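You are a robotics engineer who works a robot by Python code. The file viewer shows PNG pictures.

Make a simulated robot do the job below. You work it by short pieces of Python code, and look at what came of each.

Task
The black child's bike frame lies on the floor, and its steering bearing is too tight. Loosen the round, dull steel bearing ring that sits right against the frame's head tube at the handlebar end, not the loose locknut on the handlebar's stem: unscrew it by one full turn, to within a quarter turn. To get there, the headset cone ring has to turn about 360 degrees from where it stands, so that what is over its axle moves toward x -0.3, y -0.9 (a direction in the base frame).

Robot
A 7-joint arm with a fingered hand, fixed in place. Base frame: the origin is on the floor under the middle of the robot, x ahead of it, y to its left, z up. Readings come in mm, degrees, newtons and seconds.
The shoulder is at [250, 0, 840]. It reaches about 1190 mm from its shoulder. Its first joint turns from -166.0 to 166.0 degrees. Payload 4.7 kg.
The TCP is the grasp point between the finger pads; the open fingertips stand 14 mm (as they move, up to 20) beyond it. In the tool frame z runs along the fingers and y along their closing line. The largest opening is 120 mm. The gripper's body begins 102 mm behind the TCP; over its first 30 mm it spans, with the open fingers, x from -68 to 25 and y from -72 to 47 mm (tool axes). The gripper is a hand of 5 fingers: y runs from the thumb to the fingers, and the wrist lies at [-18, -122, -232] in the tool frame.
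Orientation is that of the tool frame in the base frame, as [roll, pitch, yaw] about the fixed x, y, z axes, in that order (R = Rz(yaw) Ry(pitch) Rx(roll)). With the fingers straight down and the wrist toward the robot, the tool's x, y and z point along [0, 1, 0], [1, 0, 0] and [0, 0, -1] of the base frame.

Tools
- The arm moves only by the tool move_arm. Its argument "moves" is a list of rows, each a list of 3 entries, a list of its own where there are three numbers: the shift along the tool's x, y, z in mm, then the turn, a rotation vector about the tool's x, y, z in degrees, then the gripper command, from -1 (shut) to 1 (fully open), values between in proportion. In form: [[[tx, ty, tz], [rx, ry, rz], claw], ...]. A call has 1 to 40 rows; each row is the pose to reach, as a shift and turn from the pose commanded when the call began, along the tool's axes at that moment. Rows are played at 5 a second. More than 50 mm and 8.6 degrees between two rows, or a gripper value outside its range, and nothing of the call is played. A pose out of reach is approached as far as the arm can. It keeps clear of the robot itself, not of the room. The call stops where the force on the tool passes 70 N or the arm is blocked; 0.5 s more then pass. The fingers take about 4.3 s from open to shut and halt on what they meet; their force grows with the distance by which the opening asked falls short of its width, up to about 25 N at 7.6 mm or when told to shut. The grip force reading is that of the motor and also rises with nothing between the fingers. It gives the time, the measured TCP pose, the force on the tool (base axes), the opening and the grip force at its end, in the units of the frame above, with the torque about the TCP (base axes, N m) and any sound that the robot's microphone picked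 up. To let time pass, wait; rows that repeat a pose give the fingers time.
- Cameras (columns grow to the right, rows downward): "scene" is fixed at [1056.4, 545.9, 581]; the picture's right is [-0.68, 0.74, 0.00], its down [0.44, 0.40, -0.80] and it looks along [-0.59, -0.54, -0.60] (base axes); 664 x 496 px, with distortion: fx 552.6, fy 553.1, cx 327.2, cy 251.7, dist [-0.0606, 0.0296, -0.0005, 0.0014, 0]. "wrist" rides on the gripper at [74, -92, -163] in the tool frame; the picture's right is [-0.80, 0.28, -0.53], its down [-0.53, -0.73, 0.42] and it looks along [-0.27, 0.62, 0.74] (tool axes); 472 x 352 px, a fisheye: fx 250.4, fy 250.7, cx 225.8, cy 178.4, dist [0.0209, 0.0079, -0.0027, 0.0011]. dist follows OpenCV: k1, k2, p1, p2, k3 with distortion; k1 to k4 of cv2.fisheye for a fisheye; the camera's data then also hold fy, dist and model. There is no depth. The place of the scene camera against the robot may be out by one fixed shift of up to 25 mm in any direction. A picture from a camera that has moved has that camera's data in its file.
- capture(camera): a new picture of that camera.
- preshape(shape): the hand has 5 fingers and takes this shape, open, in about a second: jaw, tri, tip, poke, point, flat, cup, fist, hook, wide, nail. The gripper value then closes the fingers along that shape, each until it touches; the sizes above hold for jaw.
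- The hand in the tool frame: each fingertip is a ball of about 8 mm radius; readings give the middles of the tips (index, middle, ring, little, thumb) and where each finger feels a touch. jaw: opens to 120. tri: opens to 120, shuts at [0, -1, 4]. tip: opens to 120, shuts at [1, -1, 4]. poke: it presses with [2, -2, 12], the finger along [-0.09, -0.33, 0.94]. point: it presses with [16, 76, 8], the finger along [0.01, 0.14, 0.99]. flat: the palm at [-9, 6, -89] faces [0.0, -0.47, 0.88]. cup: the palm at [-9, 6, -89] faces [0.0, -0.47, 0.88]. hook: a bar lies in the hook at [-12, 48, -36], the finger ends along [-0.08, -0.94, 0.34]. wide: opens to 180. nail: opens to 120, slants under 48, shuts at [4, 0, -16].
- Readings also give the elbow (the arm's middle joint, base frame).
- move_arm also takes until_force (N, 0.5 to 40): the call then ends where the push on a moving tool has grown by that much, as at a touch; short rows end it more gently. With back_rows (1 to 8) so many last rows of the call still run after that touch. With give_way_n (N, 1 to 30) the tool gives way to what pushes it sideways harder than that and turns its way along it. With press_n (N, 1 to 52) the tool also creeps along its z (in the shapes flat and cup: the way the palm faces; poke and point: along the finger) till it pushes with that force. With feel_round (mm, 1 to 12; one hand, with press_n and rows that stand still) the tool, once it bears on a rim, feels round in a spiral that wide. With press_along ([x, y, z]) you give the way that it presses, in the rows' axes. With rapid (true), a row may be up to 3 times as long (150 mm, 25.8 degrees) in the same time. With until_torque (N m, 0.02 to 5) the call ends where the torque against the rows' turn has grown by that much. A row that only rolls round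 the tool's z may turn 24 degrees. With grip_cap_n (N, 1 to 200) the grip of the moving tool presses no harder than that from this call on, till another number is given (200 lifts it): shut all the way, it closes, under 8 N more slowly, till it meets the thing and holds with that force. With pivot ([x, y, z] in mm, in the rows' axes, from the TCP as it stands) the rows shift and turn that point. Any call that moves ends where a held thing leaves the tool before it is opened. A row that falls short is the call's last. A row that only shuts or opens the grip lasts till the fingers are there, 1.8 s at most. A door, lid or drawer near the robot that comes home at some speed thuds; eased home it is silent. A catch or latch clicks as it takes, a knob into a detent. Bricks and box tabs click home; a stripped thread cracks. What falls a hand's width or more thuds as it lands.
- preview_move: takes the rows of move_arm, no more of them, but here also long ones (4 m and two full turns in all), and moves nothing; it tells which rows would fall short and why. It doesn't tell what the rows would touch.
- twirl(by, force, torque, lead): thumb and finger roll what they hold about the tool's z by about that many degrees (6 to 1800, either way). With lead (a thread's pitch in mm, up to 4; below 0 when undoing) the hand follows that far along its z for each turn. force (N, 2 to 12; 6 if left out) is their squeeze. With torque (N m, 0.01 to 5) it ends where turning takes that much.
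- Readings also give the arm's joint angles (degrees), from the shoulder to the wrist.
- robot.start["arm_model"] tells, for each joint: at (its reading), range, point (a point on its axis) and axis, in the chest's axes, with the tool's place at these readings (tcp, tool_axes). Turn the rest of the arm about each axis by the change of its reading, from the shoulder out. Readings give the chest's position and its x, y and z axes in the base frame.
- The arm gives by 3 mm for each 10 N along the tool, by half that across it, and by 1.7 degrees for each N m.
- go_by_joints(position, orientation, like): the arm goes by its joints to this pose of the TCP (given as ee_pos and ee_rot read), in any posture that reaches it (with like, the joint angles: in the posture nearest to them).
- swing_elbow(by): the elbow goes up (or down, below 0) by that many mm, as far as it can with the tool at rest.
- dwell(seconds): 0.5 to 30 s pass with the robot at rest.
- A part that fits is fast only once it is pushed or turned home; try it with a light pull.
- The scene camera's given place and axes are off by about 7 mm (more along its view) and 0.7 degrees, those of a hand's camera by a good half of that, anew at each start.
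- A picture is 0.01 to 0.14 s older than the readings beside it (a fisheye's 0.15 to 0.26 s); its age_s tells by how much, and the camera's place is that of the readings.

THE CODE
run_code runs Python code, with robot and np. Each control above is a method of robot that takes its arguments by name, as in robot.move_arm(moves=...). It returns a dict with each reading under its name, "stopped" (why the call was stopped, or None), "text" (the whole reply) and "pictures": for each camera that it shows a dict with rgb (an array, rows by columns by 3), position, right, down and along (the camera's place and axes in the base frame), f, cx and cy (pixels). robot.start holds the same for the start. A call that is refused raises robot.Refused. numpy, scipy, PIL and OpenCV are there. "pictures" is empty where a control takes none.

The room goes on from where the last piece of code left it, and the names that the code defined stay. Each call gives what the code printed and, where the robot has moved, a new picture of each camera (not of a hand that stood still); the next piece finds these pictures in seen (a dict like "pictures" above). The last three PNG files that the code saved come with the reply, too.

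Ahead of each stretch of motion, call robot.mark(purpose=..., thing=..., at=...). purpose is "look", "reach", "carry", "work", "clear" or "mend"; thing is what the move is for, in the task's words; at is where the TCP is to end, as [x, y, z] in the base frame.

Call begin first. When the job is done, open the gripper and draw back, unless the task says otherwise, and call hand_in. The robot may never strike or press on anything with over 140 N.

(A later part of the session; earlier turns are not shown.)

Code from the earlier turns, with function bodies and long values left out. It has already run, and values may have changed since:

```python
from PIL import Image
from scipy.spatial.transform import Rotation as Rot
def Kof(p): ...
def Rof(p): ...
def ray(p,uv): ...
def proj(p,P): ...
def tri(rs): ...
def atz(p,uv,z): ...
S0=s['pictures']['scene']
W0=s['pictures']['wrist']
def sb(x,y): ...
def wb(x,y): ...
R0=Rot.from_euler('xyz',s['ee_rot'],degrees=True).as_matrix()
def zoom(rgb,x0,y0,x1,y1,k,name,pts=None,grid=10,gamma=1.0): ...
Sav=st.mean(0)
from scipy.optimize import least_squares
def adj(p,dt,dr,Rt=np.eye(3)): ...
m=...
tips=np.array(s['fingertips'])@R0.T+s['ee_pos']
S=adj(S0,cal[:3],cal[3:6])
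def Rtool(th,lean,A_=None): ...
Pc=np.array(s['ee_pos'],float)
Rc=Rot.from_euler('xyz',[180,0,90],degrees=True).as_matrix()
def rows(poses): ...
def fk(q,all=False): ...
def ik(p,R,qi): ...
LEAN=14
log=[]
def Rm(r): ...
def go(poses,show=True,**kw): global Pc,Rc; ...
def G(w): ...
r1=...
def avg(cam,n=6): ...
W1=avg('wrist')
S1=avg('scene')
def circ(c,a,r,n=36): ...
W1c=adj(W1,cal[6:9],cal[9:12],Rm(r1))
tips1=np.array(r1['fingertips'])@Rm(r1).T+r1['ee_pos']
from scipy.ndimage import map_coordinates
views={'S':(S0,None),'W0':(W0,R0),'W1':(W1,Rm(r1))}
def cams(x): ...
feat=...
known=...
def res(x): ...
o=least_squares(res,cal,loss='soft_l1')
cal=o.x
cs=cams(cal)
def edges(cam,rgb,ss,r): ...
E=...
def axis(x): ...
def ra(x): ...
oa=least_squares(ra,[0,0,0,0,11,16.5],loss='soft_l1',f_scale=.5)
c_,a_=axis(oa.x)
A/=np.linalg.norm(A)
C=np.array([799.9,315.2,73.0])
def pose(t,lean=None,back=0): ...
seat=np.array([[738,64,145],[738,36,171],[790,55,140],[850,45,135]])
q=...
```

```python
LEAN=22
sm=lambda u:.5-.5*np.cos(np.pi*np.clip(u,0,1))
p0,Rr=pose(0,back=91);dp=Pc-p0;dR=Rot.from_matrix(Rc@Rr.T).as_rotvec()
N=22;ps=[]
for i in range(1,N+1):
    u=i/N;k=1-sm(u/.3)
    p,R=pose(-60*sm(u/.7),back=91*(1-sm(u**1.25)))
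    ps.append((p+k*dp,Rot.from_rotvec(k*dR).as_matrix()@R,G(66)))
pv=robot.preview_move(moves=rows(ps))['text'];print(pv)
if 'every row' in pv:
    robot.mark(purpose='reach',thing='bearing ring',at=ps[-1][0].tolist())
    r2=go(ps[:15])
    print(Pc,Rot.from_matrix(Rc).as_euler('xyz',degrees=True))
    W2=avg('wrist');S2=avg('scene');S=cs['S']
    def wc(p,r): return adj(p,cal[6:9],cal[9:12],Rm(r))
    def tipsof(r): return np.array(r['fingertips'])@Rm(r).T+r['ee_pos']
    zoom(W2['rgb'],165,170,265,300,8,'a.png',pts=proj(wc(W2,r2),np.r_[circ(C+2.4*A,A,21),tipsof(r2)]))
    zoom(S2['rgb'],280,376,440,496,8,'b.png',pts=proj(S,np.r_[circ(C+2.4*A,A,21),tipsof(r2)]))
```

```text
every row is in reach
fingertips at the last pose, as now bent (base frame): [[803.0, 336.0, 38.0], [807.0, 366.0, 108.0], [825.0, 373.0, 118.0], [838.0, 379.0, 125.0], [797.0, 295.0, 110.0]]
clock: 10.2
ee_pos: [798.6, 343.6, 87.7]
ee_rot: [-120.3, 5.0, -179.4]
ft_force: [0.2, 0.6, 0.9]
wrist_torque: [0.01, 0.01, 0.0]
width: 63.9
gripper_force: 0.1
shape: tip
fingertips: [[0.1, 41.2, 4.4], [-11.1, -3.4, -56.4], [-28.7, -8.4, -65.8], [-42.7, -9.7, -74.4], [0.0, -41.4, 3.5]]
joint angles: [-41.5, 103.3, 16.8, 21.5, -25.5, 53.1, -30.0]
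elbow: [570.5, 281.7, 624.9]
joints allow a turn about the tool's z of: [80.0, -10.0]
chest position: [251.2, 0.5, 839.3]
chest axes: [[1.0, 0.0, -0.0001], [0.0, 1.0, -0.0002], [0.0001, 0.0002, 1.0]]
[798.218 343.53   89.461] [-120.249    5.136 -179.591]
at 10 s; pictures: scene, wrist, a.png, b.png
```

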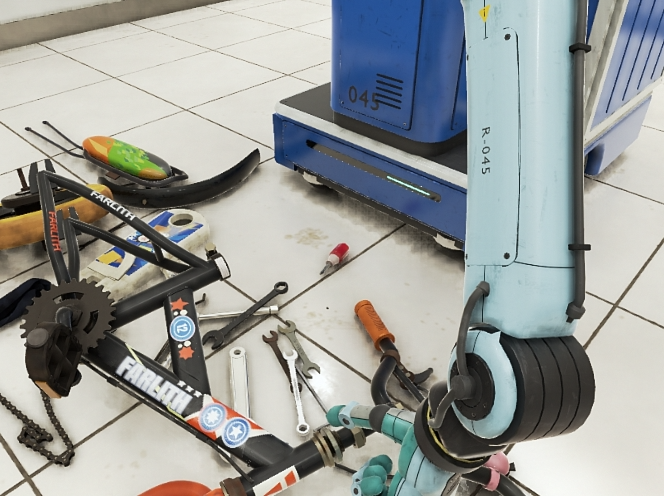

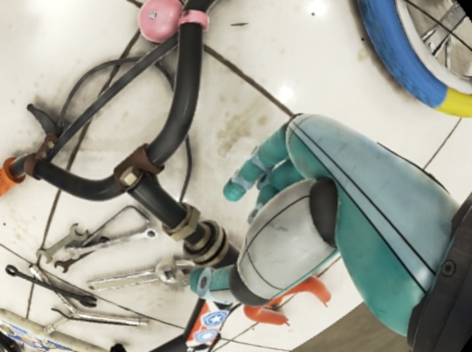

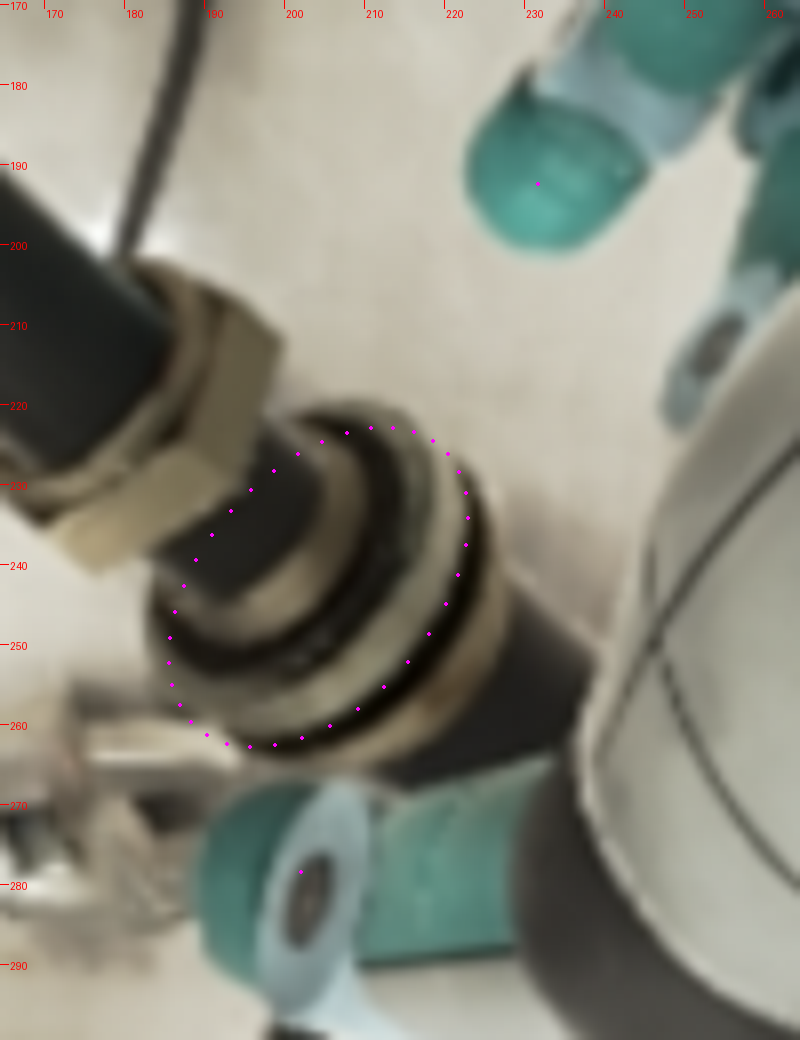

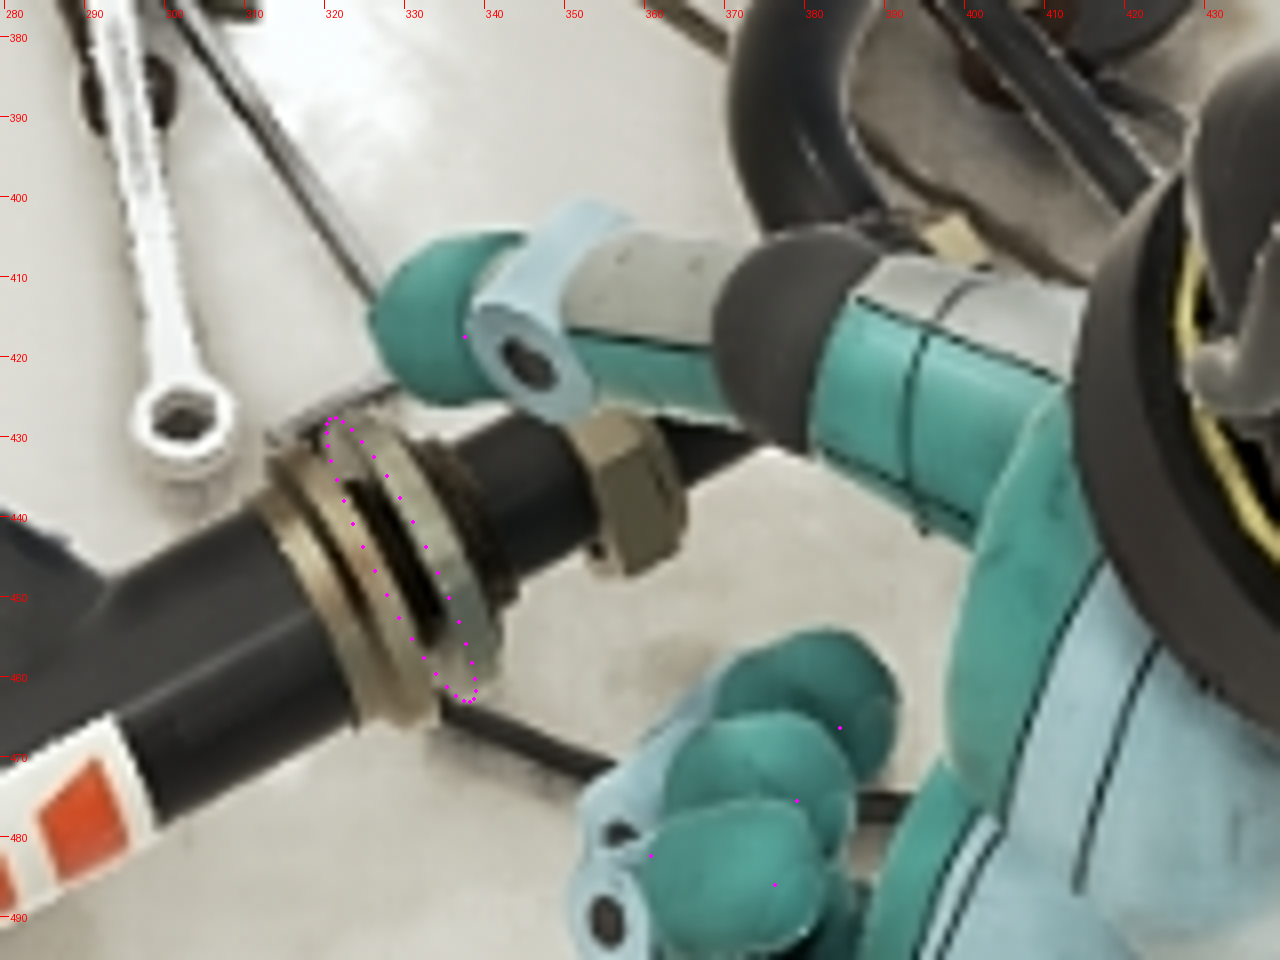

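```python
ps2=[(p+np.array([0,0,.7])*sm((i+1)/5),R,G(66-8*sm((i+1)/7))) for i,(p,R,g) in enumerate(ps[15:])]
r3=go(ps2)
def rep(r):
    T=tipsof(r)[[0,4]]-C;ax=T@A;rad=T-np.outer(ax,A);R=Rm(r)
    rv=Rot.from_matrix(R@Rtool(0,LEAN).T).as_rotvec();th=np.degrees(rv@A)
    Rb=Rtool(th,0)
    print('theta %.1f'%th,'tips axial',ax.round(1),'radial',np.linalg.norm(rad,axis=1).round(1),'mid',(Rb.T@T.mean(0)).round(1),'err',(np.array(r['ee_pos'])-Pc).round(1),'F',(Rb.T@r['ft_force']).round(1),
      'Taxle %.3f'%((np.array(r['wrist_torque'])+np.cross((np.array(r['ee_pos'])-C)/1000,r['ft_force']))@A),'w',r['width'],'g',r['gripper_force'],r['stopped'])
    return th
shots=[]
def look(r,save=True):
    Wk=avg('wrist');Sk=avg('scene');shots.append((r,Wk,Sk))
    if save:
        a=zoom(Wk['rgb'],175,180,265,290,8,None,pts=proj(wc(Wk,r),tipsof(r)[[0,4]]))
        b=zoom(Sk['rgb'],285,386,385,496,8,None,pts=proj(S,tipsof(r)[[0,4]]))
        I=Image.new('RGB',(a.width+b.width,a.height));I.paste(a,(0,0));I.paste(b,(a.width,0));I.save('a.png')
rep(r3);look(r3)
```

```text
clock: 12.1
ee_pos: [800.7, 320.3, 77.5]
ee_rot: [-120.2, 5.0, -179.4]
ft_force: [0.0, -0.4, 0.2]
wrist_torque: [0.01, 0.0, 0.02]
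width: 58.8
gripper_force: 0.1
shape: tip
fingertips: [[0.0, 39.0, 5.2], [-11.1, -3.4, -56.4], [-28.7, -8.4, -65.8], [-42.7, -9.7, -74.4], [0.4, -39.5, 4.6]]
joint angles: [-40.0, 102.3, 18.9, 22.8, -26.9, 50.5, -29.7]
elbow: [575.8, 274.3, 627.1]
joints allow a turn about the tool's z of: [80.0, -10.0]
chest position: [251.2, 0.5, 839.3]
chest axes: [[1.0, 0.0, -0.0001], [0.0, 1.0, -0.0002], [0.0001, 0.0002, 1.0]]
theta -60.0 tips axial [0.5 0.2] radial [37.8 40.8] mid [-0.3 -1.5 -2. ] err [1.  1.6 1.8] F [-0.1 -0.4  0.2] Taxle 0.010 w 58.8 g 0.1 None
at 12 s; pictures: scene, wrist, a.png
```

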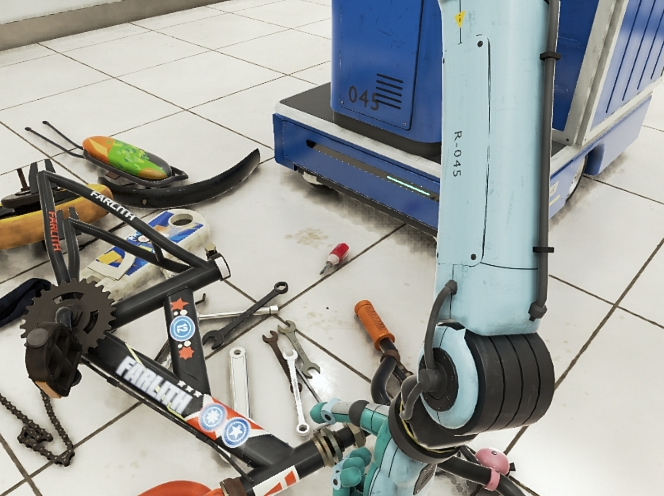

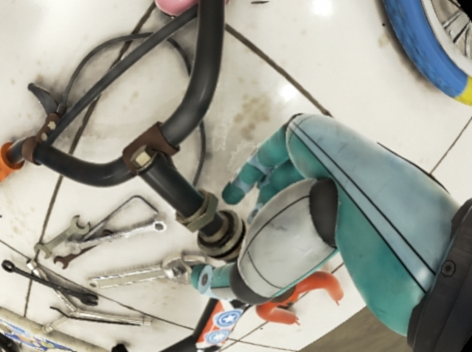

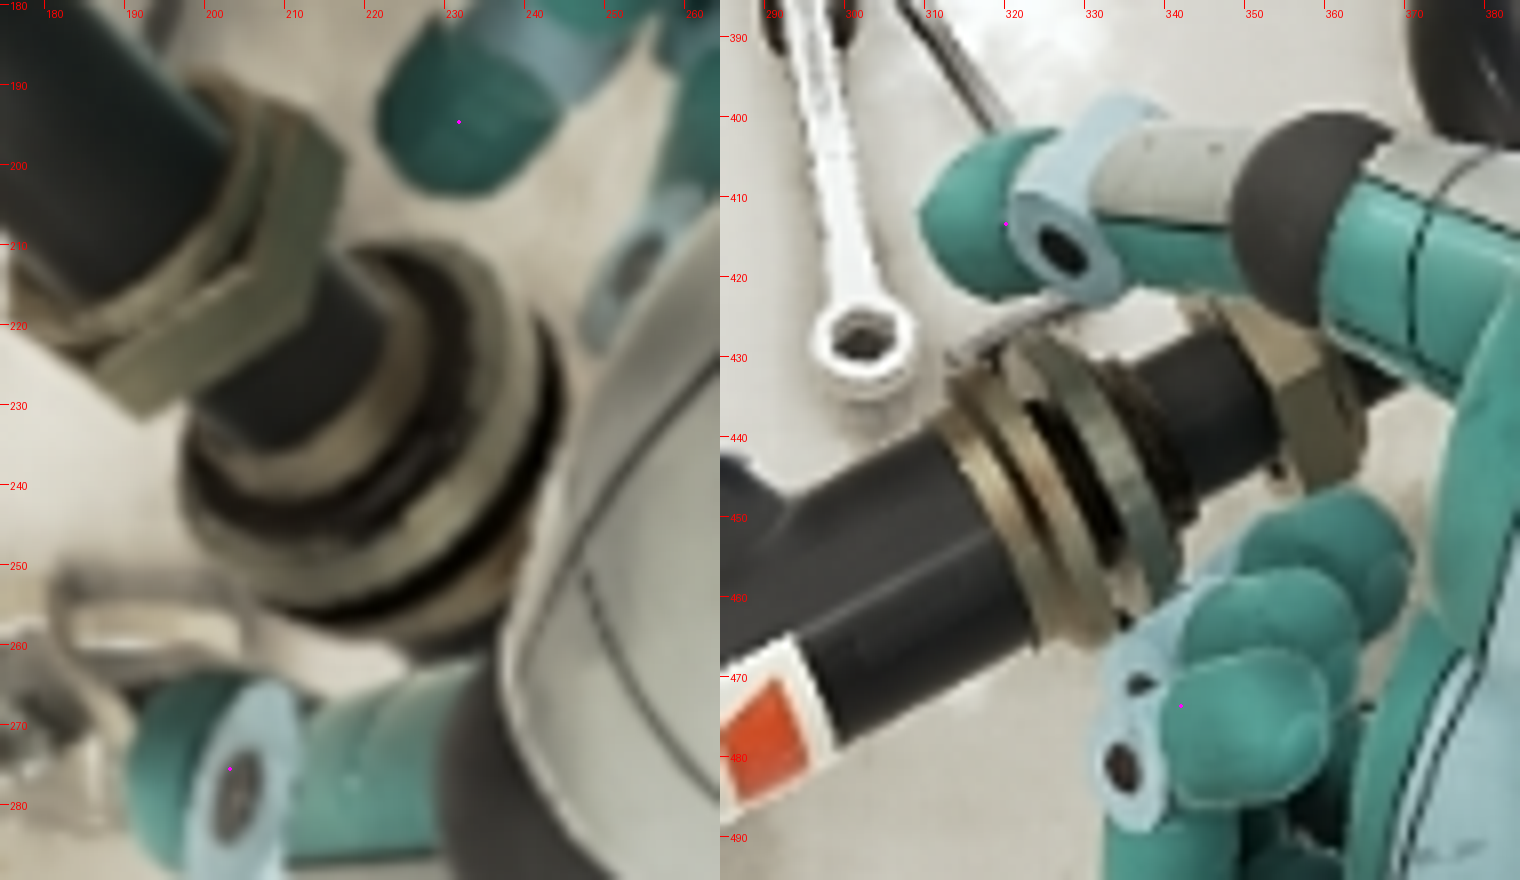

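```python
p,R=pose(-60);off=np.array([0,.4,1.1]);p=p+Rtool(-60,0)@off
r4=go([(p,R,G(54)),(p,R,G(31)),(p,R,G(31)),(p,R,G(31))])
rep(r4);look(r4)
```

```text
clock: 14.4
ee_pos: [799.1, 319.8, 75.5]
ee_rot: [-120.5, 5.0, -179.4]
ft_force: [-0.4, -0.7, 2.1]
mean force: [-0.3, -1.43, 1.2]
wrist_torque: [0.13, -0.02, 0.0]
width: 36.4
gripper_force: 17.9
shape: tip
fingertips: [[-0.3, 25.7, 3.7], [-9.9, -2.9, -69.7], [-30.3, -6.9, -77.4], [-44.1, -6.7, -83.0], [0.2, -27.2, 2.5]]
touch: [[0.7, 21.4, 4.6], -, -, -, [0.1, -19.9, 3.0]]
joint angles: [-39.9, 102.2, 19.2, 22.9, -26.9, 50.1, -29.7]
elbow: [574.7, 271.6, 624.2]
joints allow a turn about the tool's z of: [80.0, -10.0]
chest position: [251.2, 0.5, 839.3]
chest axes: [[1.0, 0.0, -0.0001], [0.0, 1.0, -0.0001], [0.0001, 0.0001, 1.0]]
theta -59.7 tips axial [-0.9 -1.6] radial [25.9 27.2] mid [ 1.3 -0.6 -1.8] err [-0.3  1.8  1.4] F [ 0.4 -2.2 -0.4] Taxle 0.139 w 36.4 g 17.9 None
at 14 s; pictures: scene, wrist, a.png
```

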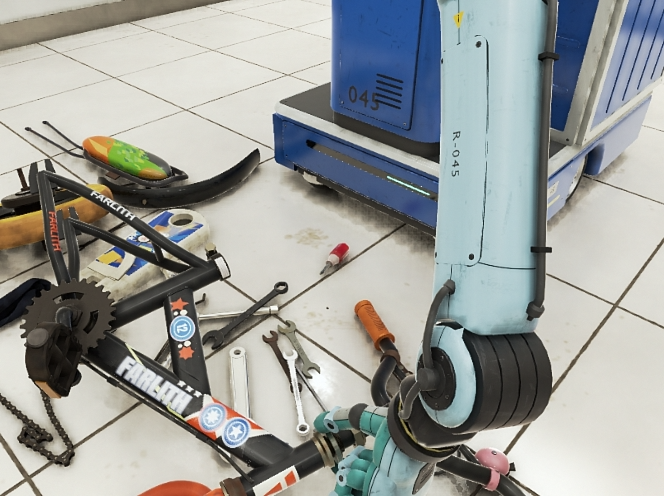

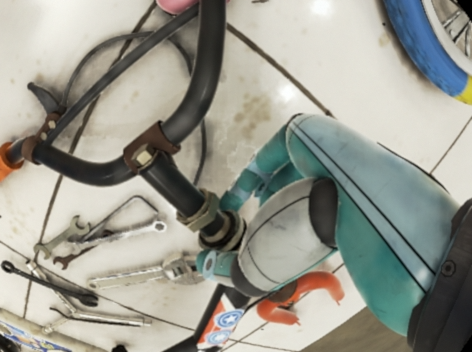

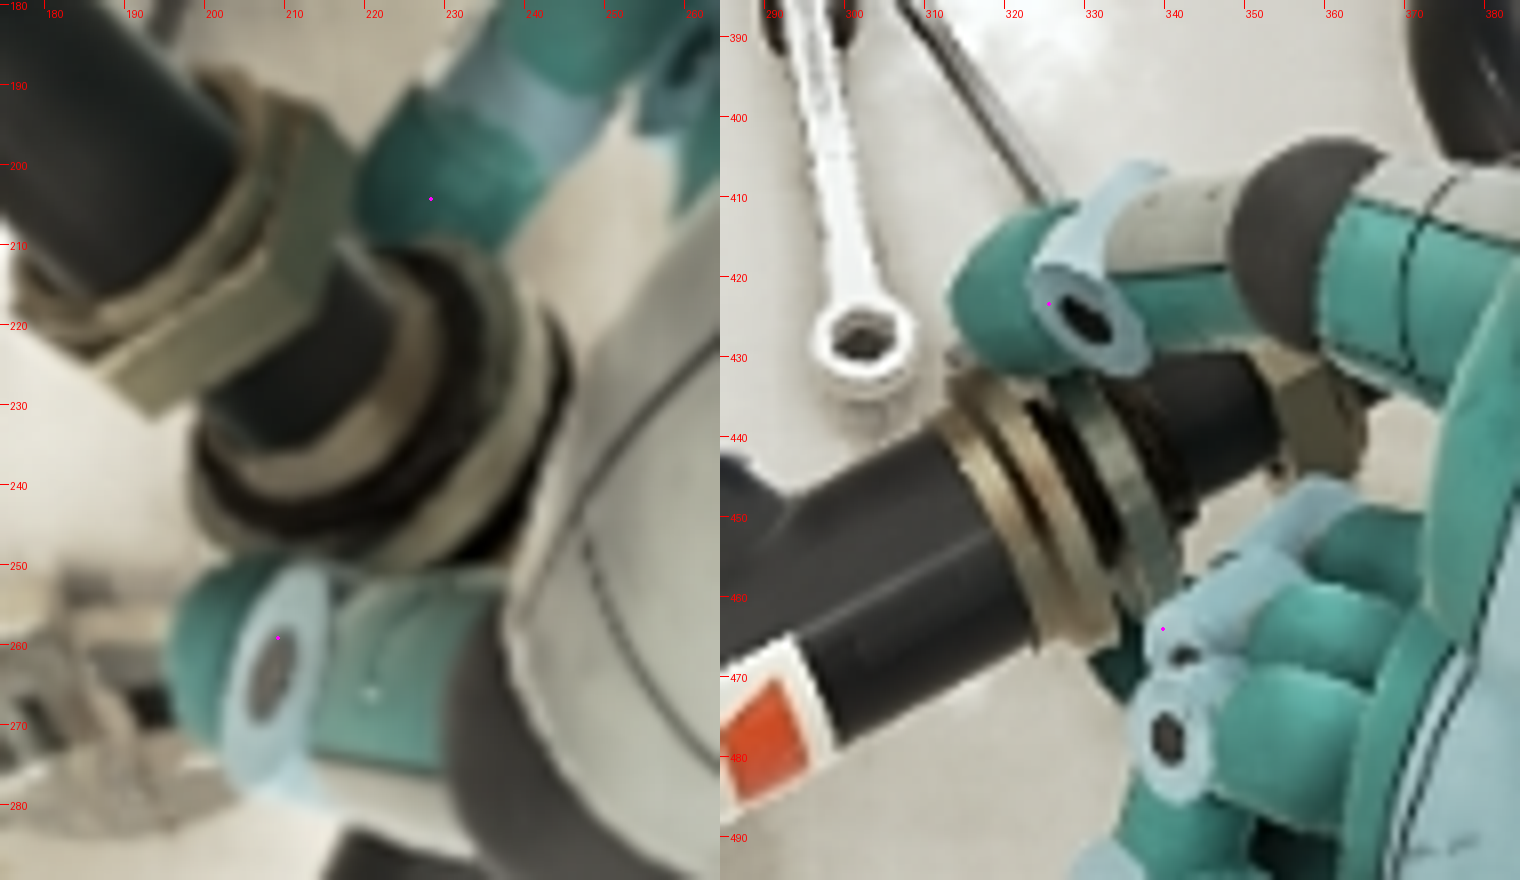

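```python
def P(t,g):
    p,R=pose(t);return (p+Rtool(t,0)@off,R,g)
robot.mark(purpose='work',thing='bearing ring',at=P(30,0)[0].tolist())
r5=go([P(t,G(28)) for t in (-58,-54.5,-50.5,-46,-41.5,-37.5,-35)],until_torque=1.0)
rep(r5);look(r5)
```

```text
clock: 16.3
ee_pos: [800.0, 317.5, 75.7]
ee_rot: [-144.3, 12.1, 174.1]
ft_force: [-0.7, -4.0, 2.9]
wrist_torque: [-0.05, -0.02, -0.03]
width: 35.5
gripper_force: 25.2
shape: tip
fingertips: [[0.7, 24.7, 4.5], [-9.8, -1.9, -70.2], [-29.8, -4.8, -78.5], [-44.4, -7.2, -83.7], [-0.1, -24.9, 3.5]]
touch: [[0.8, 19.7, 5.0], -, -, -, [-0.7, -20.0, 1.9]]
joint angles: [-34.7, 79.8, 42.3, 35.6, -29.3, 14.1, -21.6]
elbow: [598.3, 239.0, 716.7]
joints allow a turn about the tool's z of: [0.0, 0.0]
chest position: [251.1, 0.5, 839.3]
chest axes: [[1.0, 0.0, -0.0001], [0.0, 1.0, -0.0001], [0.0001, 0.0001, 1.0]]
theta -35.0 tips axial [0.2 0.5] radial [25.  24.6] mid [-0.3  0.2  0.4] err [0.7 0.2 0.6] F [-0.3 -5.  -0.1] Taxle -0.021 w 35.5 g 25.2 None
at 16 s; pictures: scene, wrist, a.png
```

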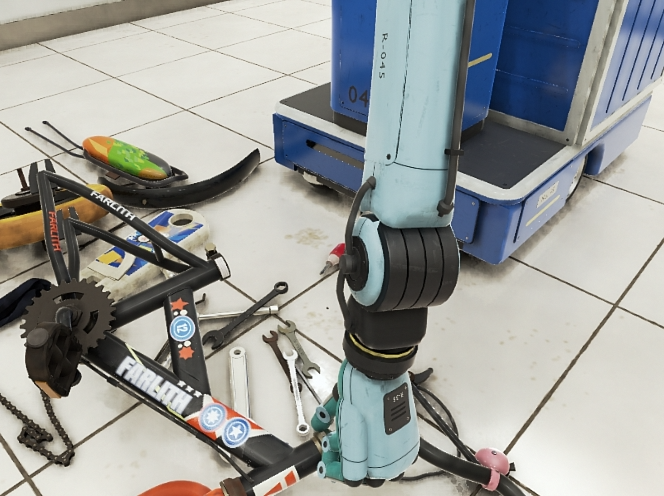

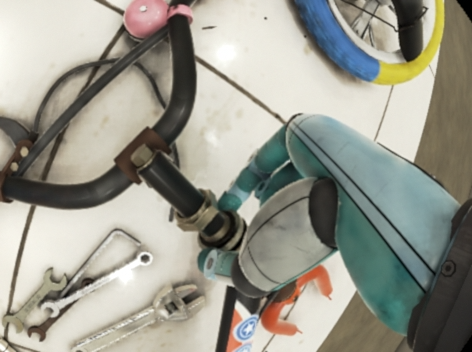

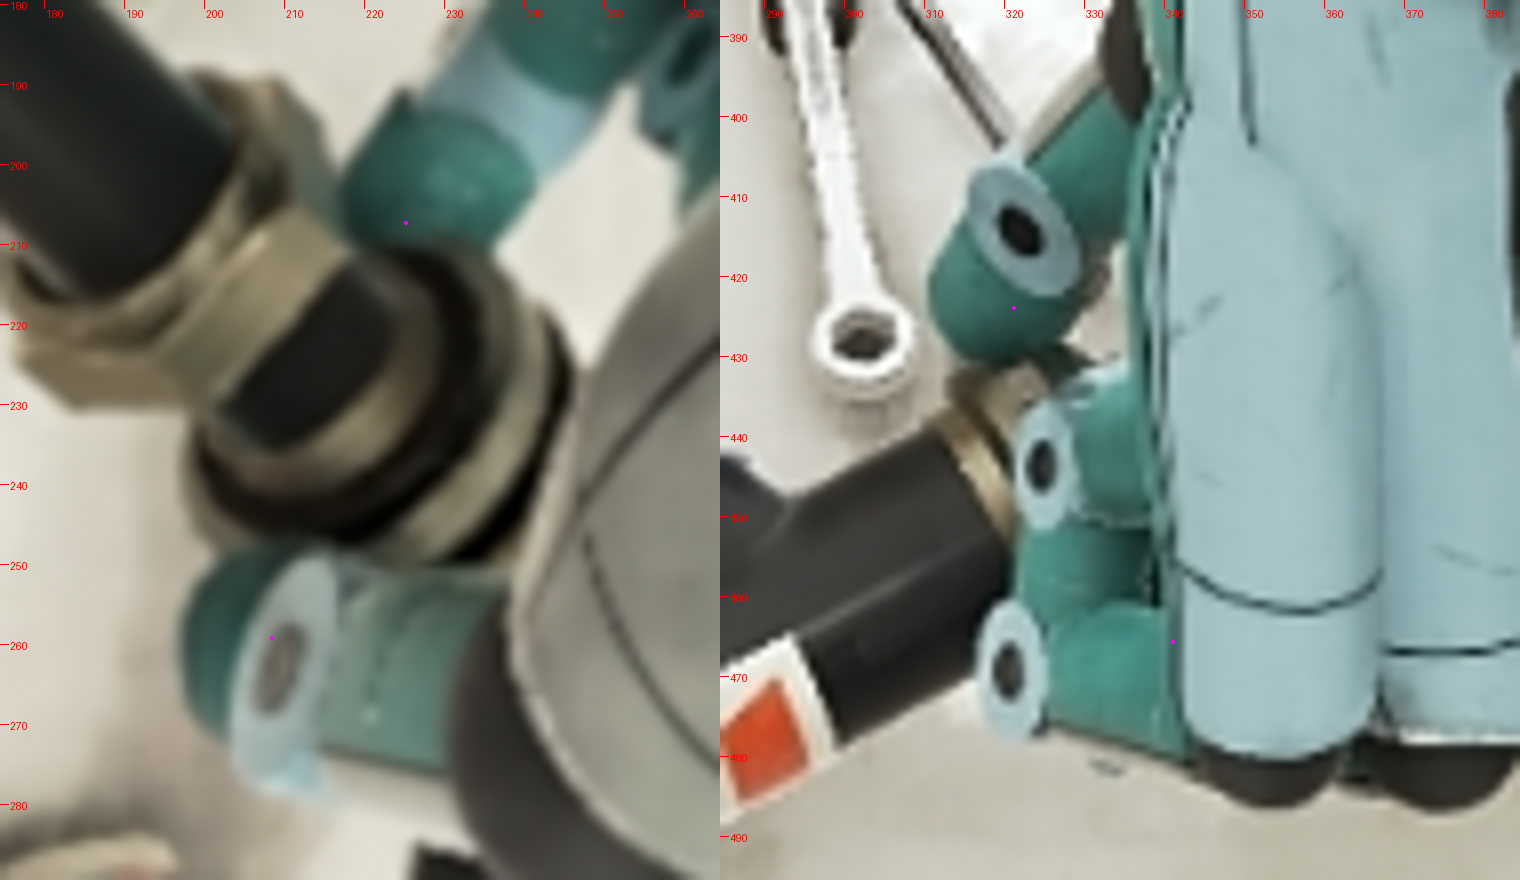

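```python
off=np.array([0.2,0,.6])
def ramp(a,b,step=4.5):
    n=int(np.ceil(abs(b-a)/step))+2;v=np.ones(n);v[[0,-1]]=1/3;v[[1,-2]]=2/3
    return a+(b-a)*np.cumsum(v)/v.sum()
ps=[P(t,G(28)) for t in ramp(-35,30,4)]
pv=robot.preview_move(moves=rows(ps))['text'];print(pv)
if 'every row' in pv:
    r6=go(ps,until_torque=1.0)
    rep(r6);look(r6)
```

```text
every row is in reach
fingertips at the last pose, as now bent (base frame): [[807.0, 337.0, 85.0], [776.0, 284.0, 136.0], [789.0, 269.0, 146.0], [798.0, 259.0, 153.0], [791.0, 296.0, 61.0]]
clock: 20.6
ee_pos: [799.6, 313.3, 76.2]
ee_rot: [149.6, 12.9, 150.2]
ft_force: [1.2, -6.9, -1.0]
wrist_torque: [-0.02, 0.01, -0.02]
width: 35.6
gripper_force: 25.5
shape: tip
fingertips: [[1.8, 24.7, 4.0], [-9.8, -1.9, -70.2], [-29.8, -4.8, -78.5], [-44.4, -7.2, -83.7], [1.0, -25.4, 2.6]]
touch: [[1.8, 19.8, 5.6], -, -, -, [-0.1, -19.8, 1.7]]
joint angles: [-16.5, 86.0, 54.5, 34.6, -40.0, -64.3, -10.4]
elbow: [601.0, 106.9, 640.9]
joints allow a turn about the tool's z of: [190.0, -140.0]
chest position: [251.2, 0.4, 839.3]
chest axes: [[1.0, -0.0001, -0.0002], [0.0001, 1.0, -0.0001], [0.0002, 0.0001, 1.0]]
theta 29.8 tips axial [-0.1 -0.1] radial [24.7 25.5] mid [ 0.1 -0.4 -0.1] err [ 1.5 -0.9  0.3] F [-3.4 -5.7 -2.5] Taxle 0.001 w 35.6 g 25.5 None
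at 21 s; pictures: scene, wrist, a.png
```

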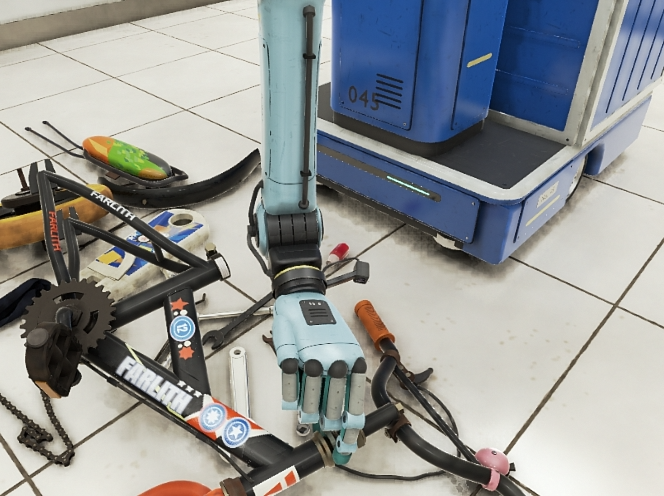

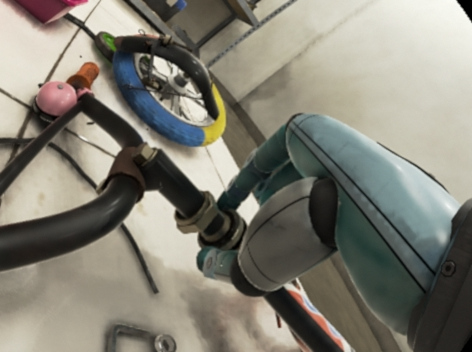

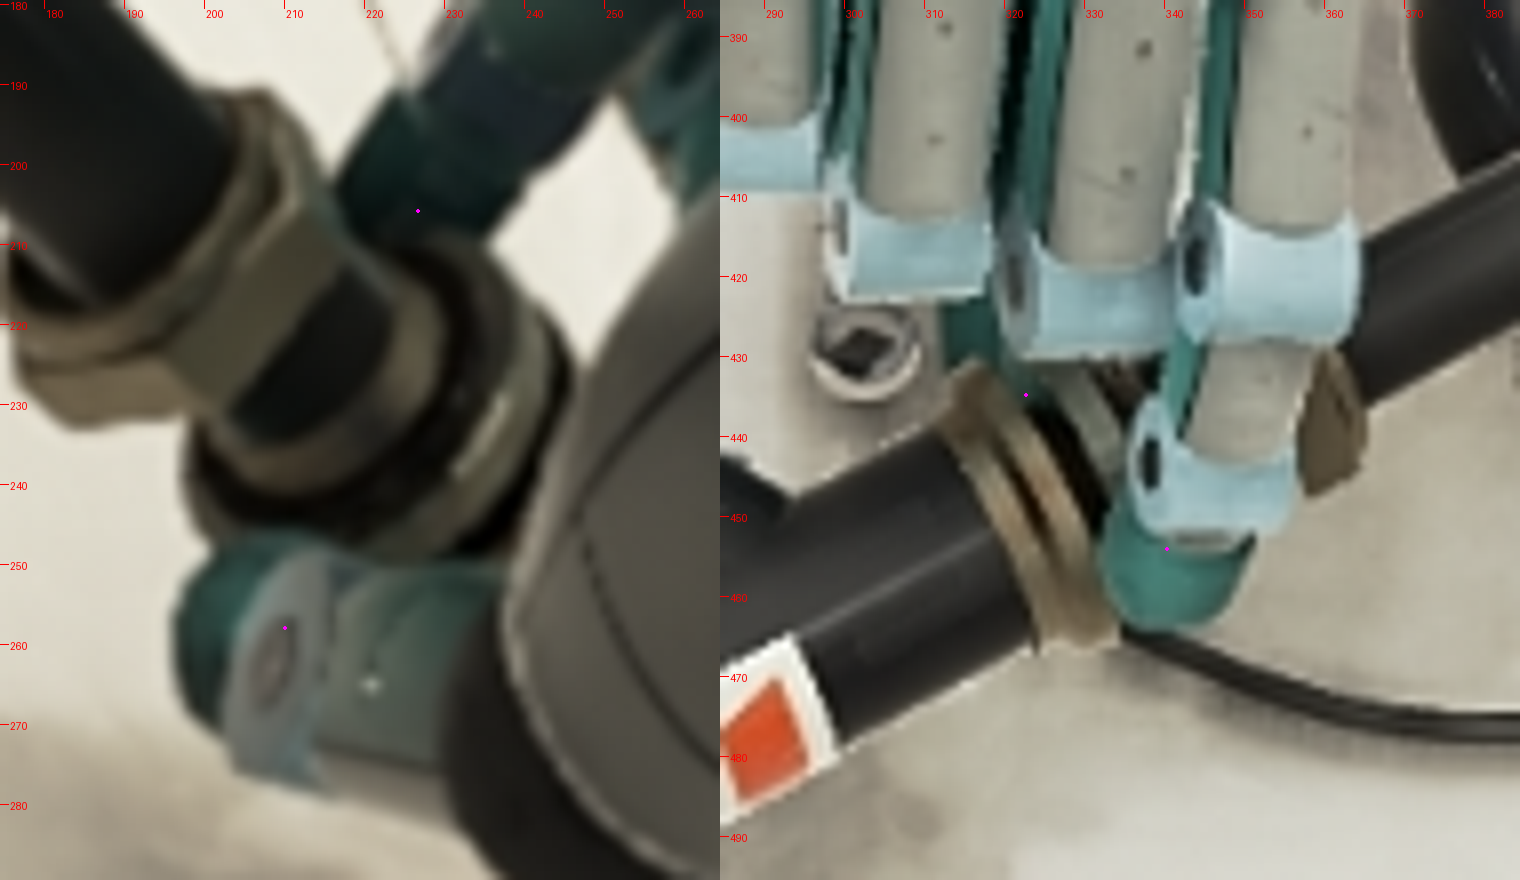

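```python
C0=C.copy();C=C+np.array([-.1,-.9,.1])
def back():
    ps=[P(30,G(58))]+[P(t,G(58)) for t in ramp(30,-60,6.5)]
    pv=robot.preview_move(moves=rows(ps))['text'];assert 'every row' in pv,pv
    robot.mark(purpose='reach',thing='bearing ring',at=ps[-1][0].tolist())
    # opening row: exactly the pose in force, so that it lasts till the fingers are there
    ps[0]=(Pc,Rc,G(58))
    return go(ps)
r7=back();rep(r7);look(r7)
def pair(i,j,name='b.png'):
    I=Image.new('RGB',(1440,1200))
    for n,k in enumerate((i,j)):
        I.paste(zoom(shots[k][1]['rgb'],190,205,250,262,12,None,gamma=.6).crop((0,40,720,640)),(720*n,0))
        I.paste(zoom(shots[k][2]['rgb'],300,420,360,470,12,None,gamma=.7),(720*n,600))
    I.save(name)
pair(0,-1)
```

```text
clock: 26.8
ee_pos: [799.5, 318.1, 73.2]
ee_rot: [-120.5, 5.0, -179.7]
ft_force: [0.6, -0.4, 0.4]
wrist_torque: [-0.01, 0.01, -0.02]
width: 58.1
gripper_force: 0.1
shape: tip
fingertips: [[-0.2, 36.7, 5.6], [-10.0, -3.4, -56.4], [-29.3, -7.5, -65.9], [-43.1, -9.4, -73.8], [-0.2, -37.2, 2.9]]
joint angles: [-39.9, 102.5, 20.2, 20.6, -26.6, 51.0, -30.0]
elbow: [574.0, 268.8, 619.1]
joints allow a turn about the tool's z of: [80.0, -10.0]
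chest position: [251.2, 0.5, 839.3]
chest axes: [[1.0, 0.0, -0.0001], [0.0, 1.0, -0.0002], [0.0001, 0.0002, 1.0]]
theta -59.7 tips axial [ 0.7 -0.1] radial [38.6 35.4] mid [-0.3  1.6  0.9] err [ 0.3  0.8 -1.6] F [-0.7 -0.5 -0.1] Taxle -0.009 w 58.1 g 0.1 None
at 27 s; pictures: scene, wrist, a.png, b.png
```

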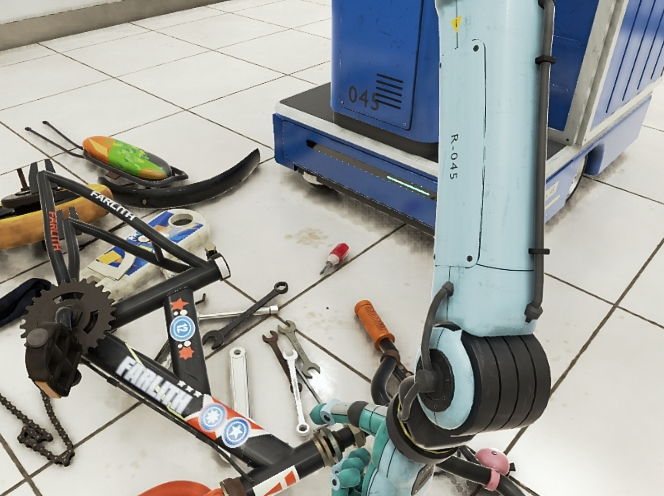

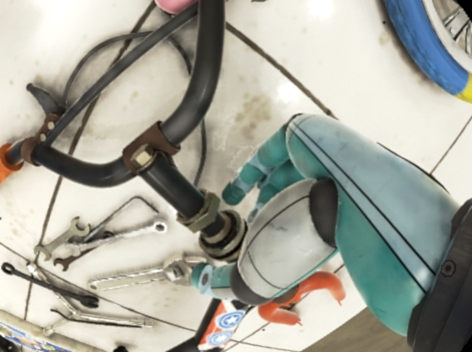

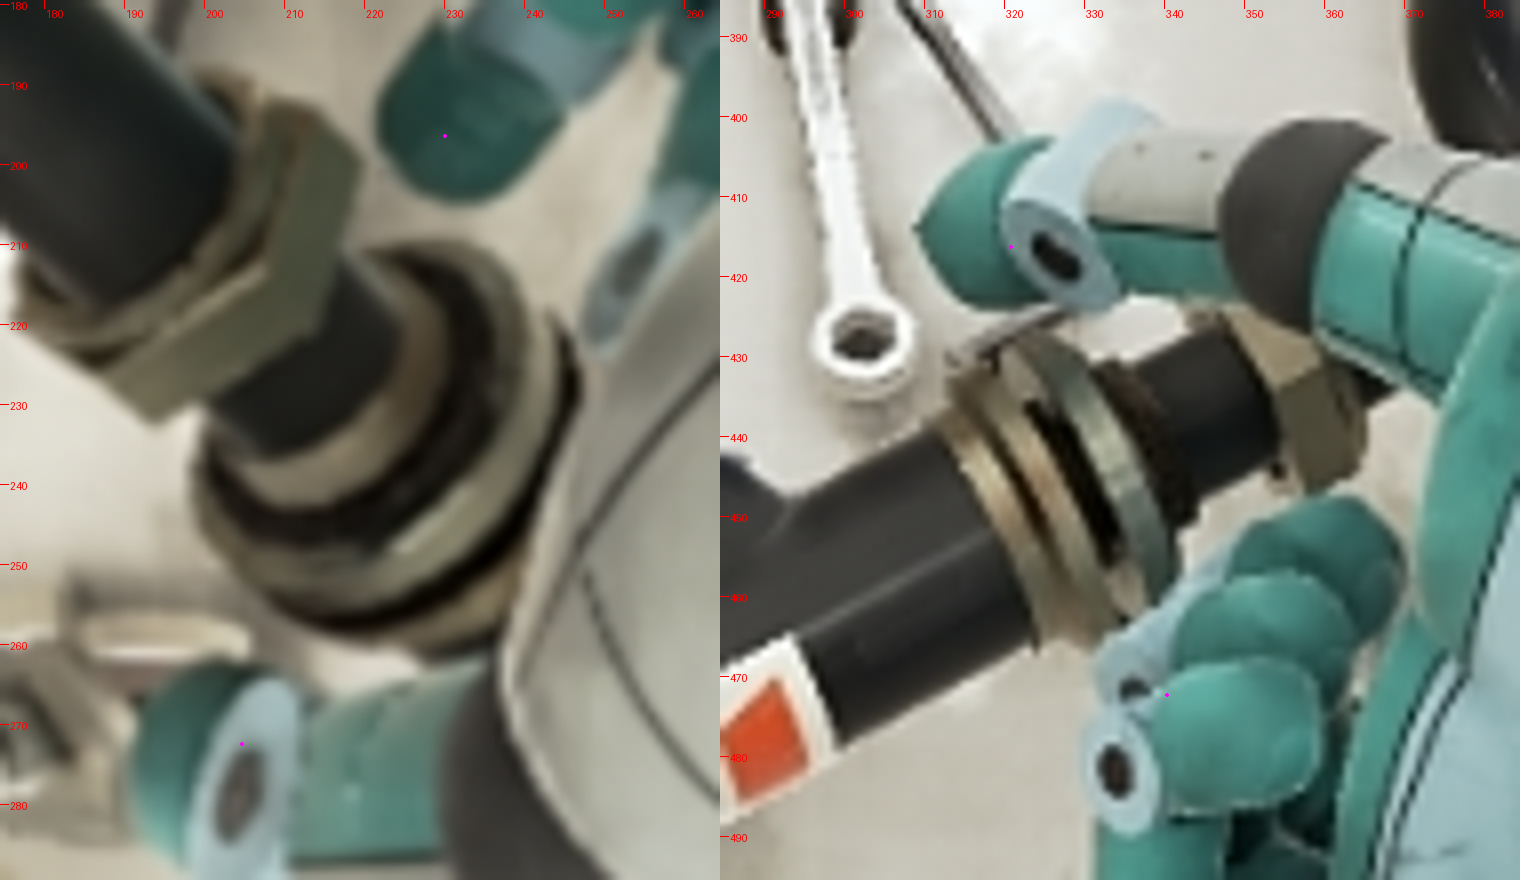

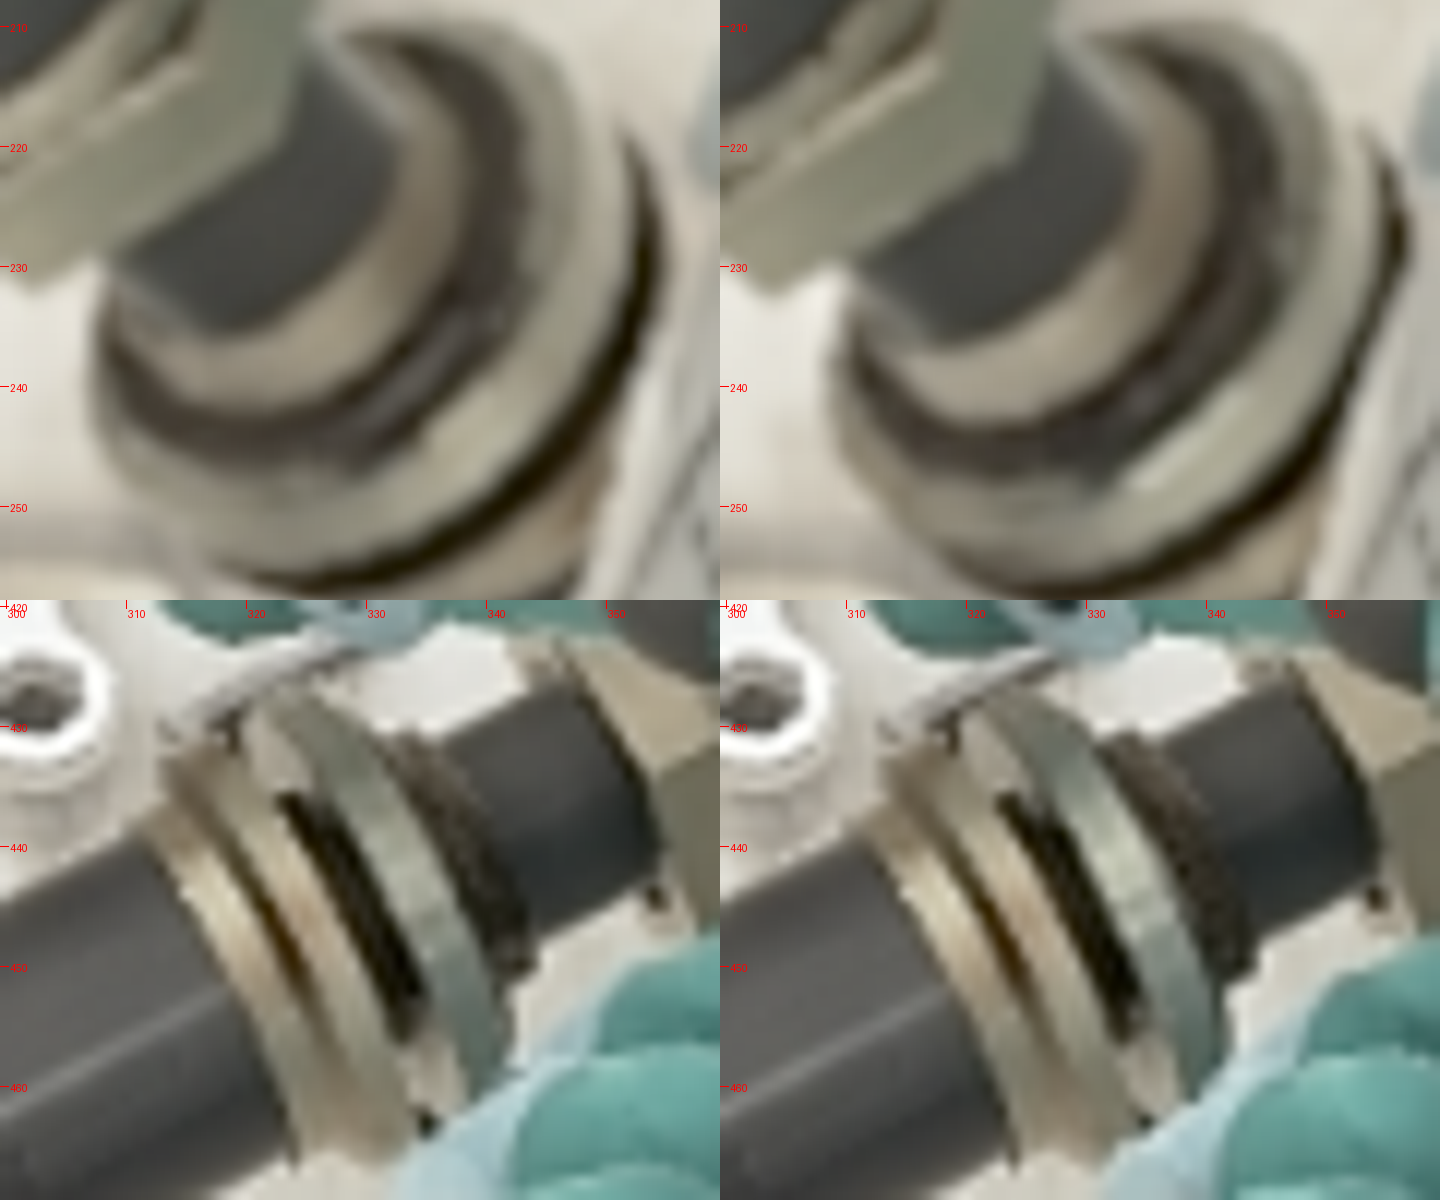

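```python
def stroke(end=30):
    ps=[(Pc,Rc,G(28)),(Pc,Rc,G(28))]+[P(t,G(28)) for t in ramp(-60,end,4.5)]
    pv=robot.preview_move(moves=rows(ps))['text'];assert 'every row' in pv,pv
    robot.mark(purpose='work',thing='bearing ring',at=ps[-1][0].tolist())
    ra_=go(ps[:2],show=False);rep(ra_);print(ra_.get('touch'))
    assert 33<ra_['width']<40
    return go(ps[2:],until_torque=.8)
r8=stroke();rep(r8);look(r8,False)
if r8['stopped'] is None and 33<r8['width']<39:
    r9=back();rep(r9);look(r9);pair(4,-1)
```

```text
theta -59.7 tips axial [-0.7 -0.7] radial [26.1 24. ] mid [0.7 1.  0.1] err [ 0.6  1.  -1.7] F [-0.9 -0.  -0.5] Taxle 0.005 w 32.7 g 16.4 None
[[0.8, 19.5, 4.9], None, None, None, [0.1, -19.8, 3.0]]
Traceback (most recent call last):
  File "code18", line 9, in <module>
    r8=stroke();rep(r8);look(r8,False)
  File "code18", line 7, in stroke
    assert 33<ra_['width']<40
           ^^^^^^^^^^^^^^^^^^
AssertionError
at 29 s; pictures: scene, wrist
```

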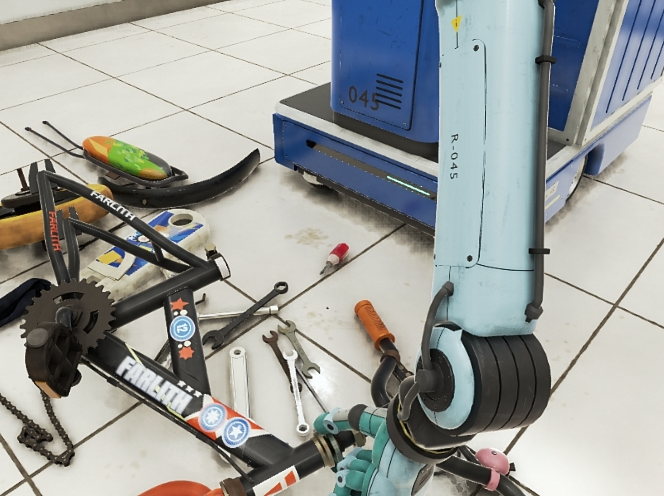

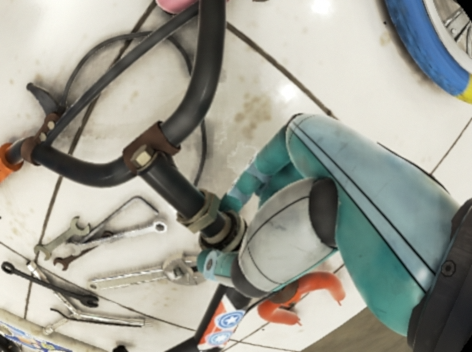

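```python
look(log[-1])
```

```text
at 29 s; pictures: a.png
```

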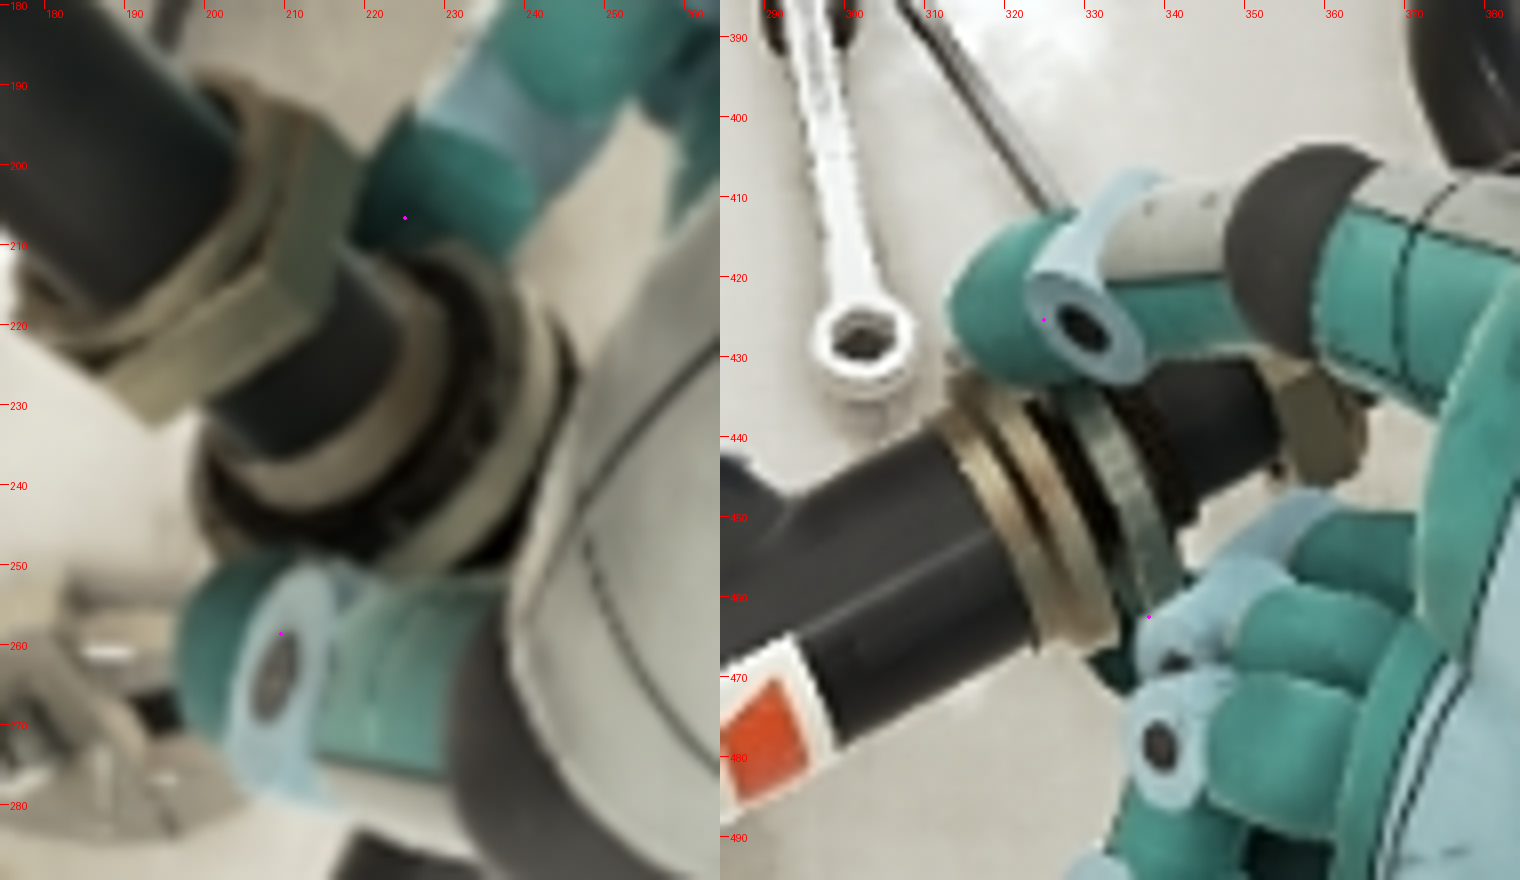

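```python
GC=G(24)
def held(r):
    t=r.get('touch');return r['stopped'] is None and t and t[0] and t[4] and 36<t[0][1]-t[4][1]<44
r8=go([P(t,GC) for t in ramp(-60,30,4.5)],until_torque=.8);rep(r8);look(r8,False)
if held(r8):
    r9=back();rep(r9);look(r9);pair(4,-1)
```

```text
clock: 33.6
ee_pos: [798.8, 314.9, 75.5]
ee_rot: [149.3, 13.1, 150.4]
ft_force: [0.9, 1.6, -1.0]
wrist_torque: [-0.02, 0.0, 0.0]
width: 32.2
gripper_force: 25.4
shape: tip
fingertips: [[-0.6, 24.2, 4.7], [-9.7, -2.5, -69.9], [-29.5, -5.5, -78.0], [-43.5, -6.3, -83.7], [0.2, -26.0, 1.8]]
touch: [[-0.7, 19.7, 4.1], -, -, -, [0.0, -19.5, 2.6]]
joint angles: [-16.6, 86.5, 53.0, 36.1, -39.6, -65.0, -11.2]
elbow: [603.8, 102.3, 642.2]
joints allow a turn about the tool's z of: [190.0, -140.0]
chest position: [251.2, 0.5, 839.3]
chest axes: [[1.0, 0.0001, -0.0002], [-0.0001, 1.0, -0.0001], [0.0002, 0.0001, 1.0]]
theta 30.0 tips axial [ 0.9 -0.9] radial [25.7 24.6] mid [-0.   0.5  1.1] err [ 0.8  1.6 -0.5] F [-0.4  1.1  1.7] Taxle -0.023 w 32.2 g 25.4 None
clock: 38.5
ee_pos: [800.3, 319.0, 75.3]
ee_rot: [-120.4, 5.0, -179.7]
ft_force: [-0.7, -0.8, 0.0]
wrist_torque: [0.02, -0.02, 0.0]
width: 58.8
gripper_force: 0.0
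shape: tip
fingertips: [[0.4, 37.1, 4.6], [-9.8, -5.2, -55.7], [-29.5, -7.7, -66.4], [-43.4, -9.6, -73.3], [-0.8, -38.9, 3.1]]
joint angles: [-39.9, 101.8, 22.7, 18.1, -26.2, 51.7, -30.5]
elbow: [571.5, 264.7, 620.5]
joints allow a turn about the tool's z of: [80.0, -10.0]
chest position: [251.2, 0.5, 839.3]
chest axes: [[1.0, 0.0, -0.0001], [0.0, 1.0, -0.0002], [0.0001, 0.0002, 1.0]]
theta -59.8 tips axial [0.  0.7] radial [37.6 38.5] mid [-0.4 -0.4 -1.5] err [1.1 1.7 0.5] F [ 0.4 -0.5  0.9] Taxle 0.027 w 58.8 g 0.0 None
at 38 s; pictures: scene, wrist, a.png, b.png
```

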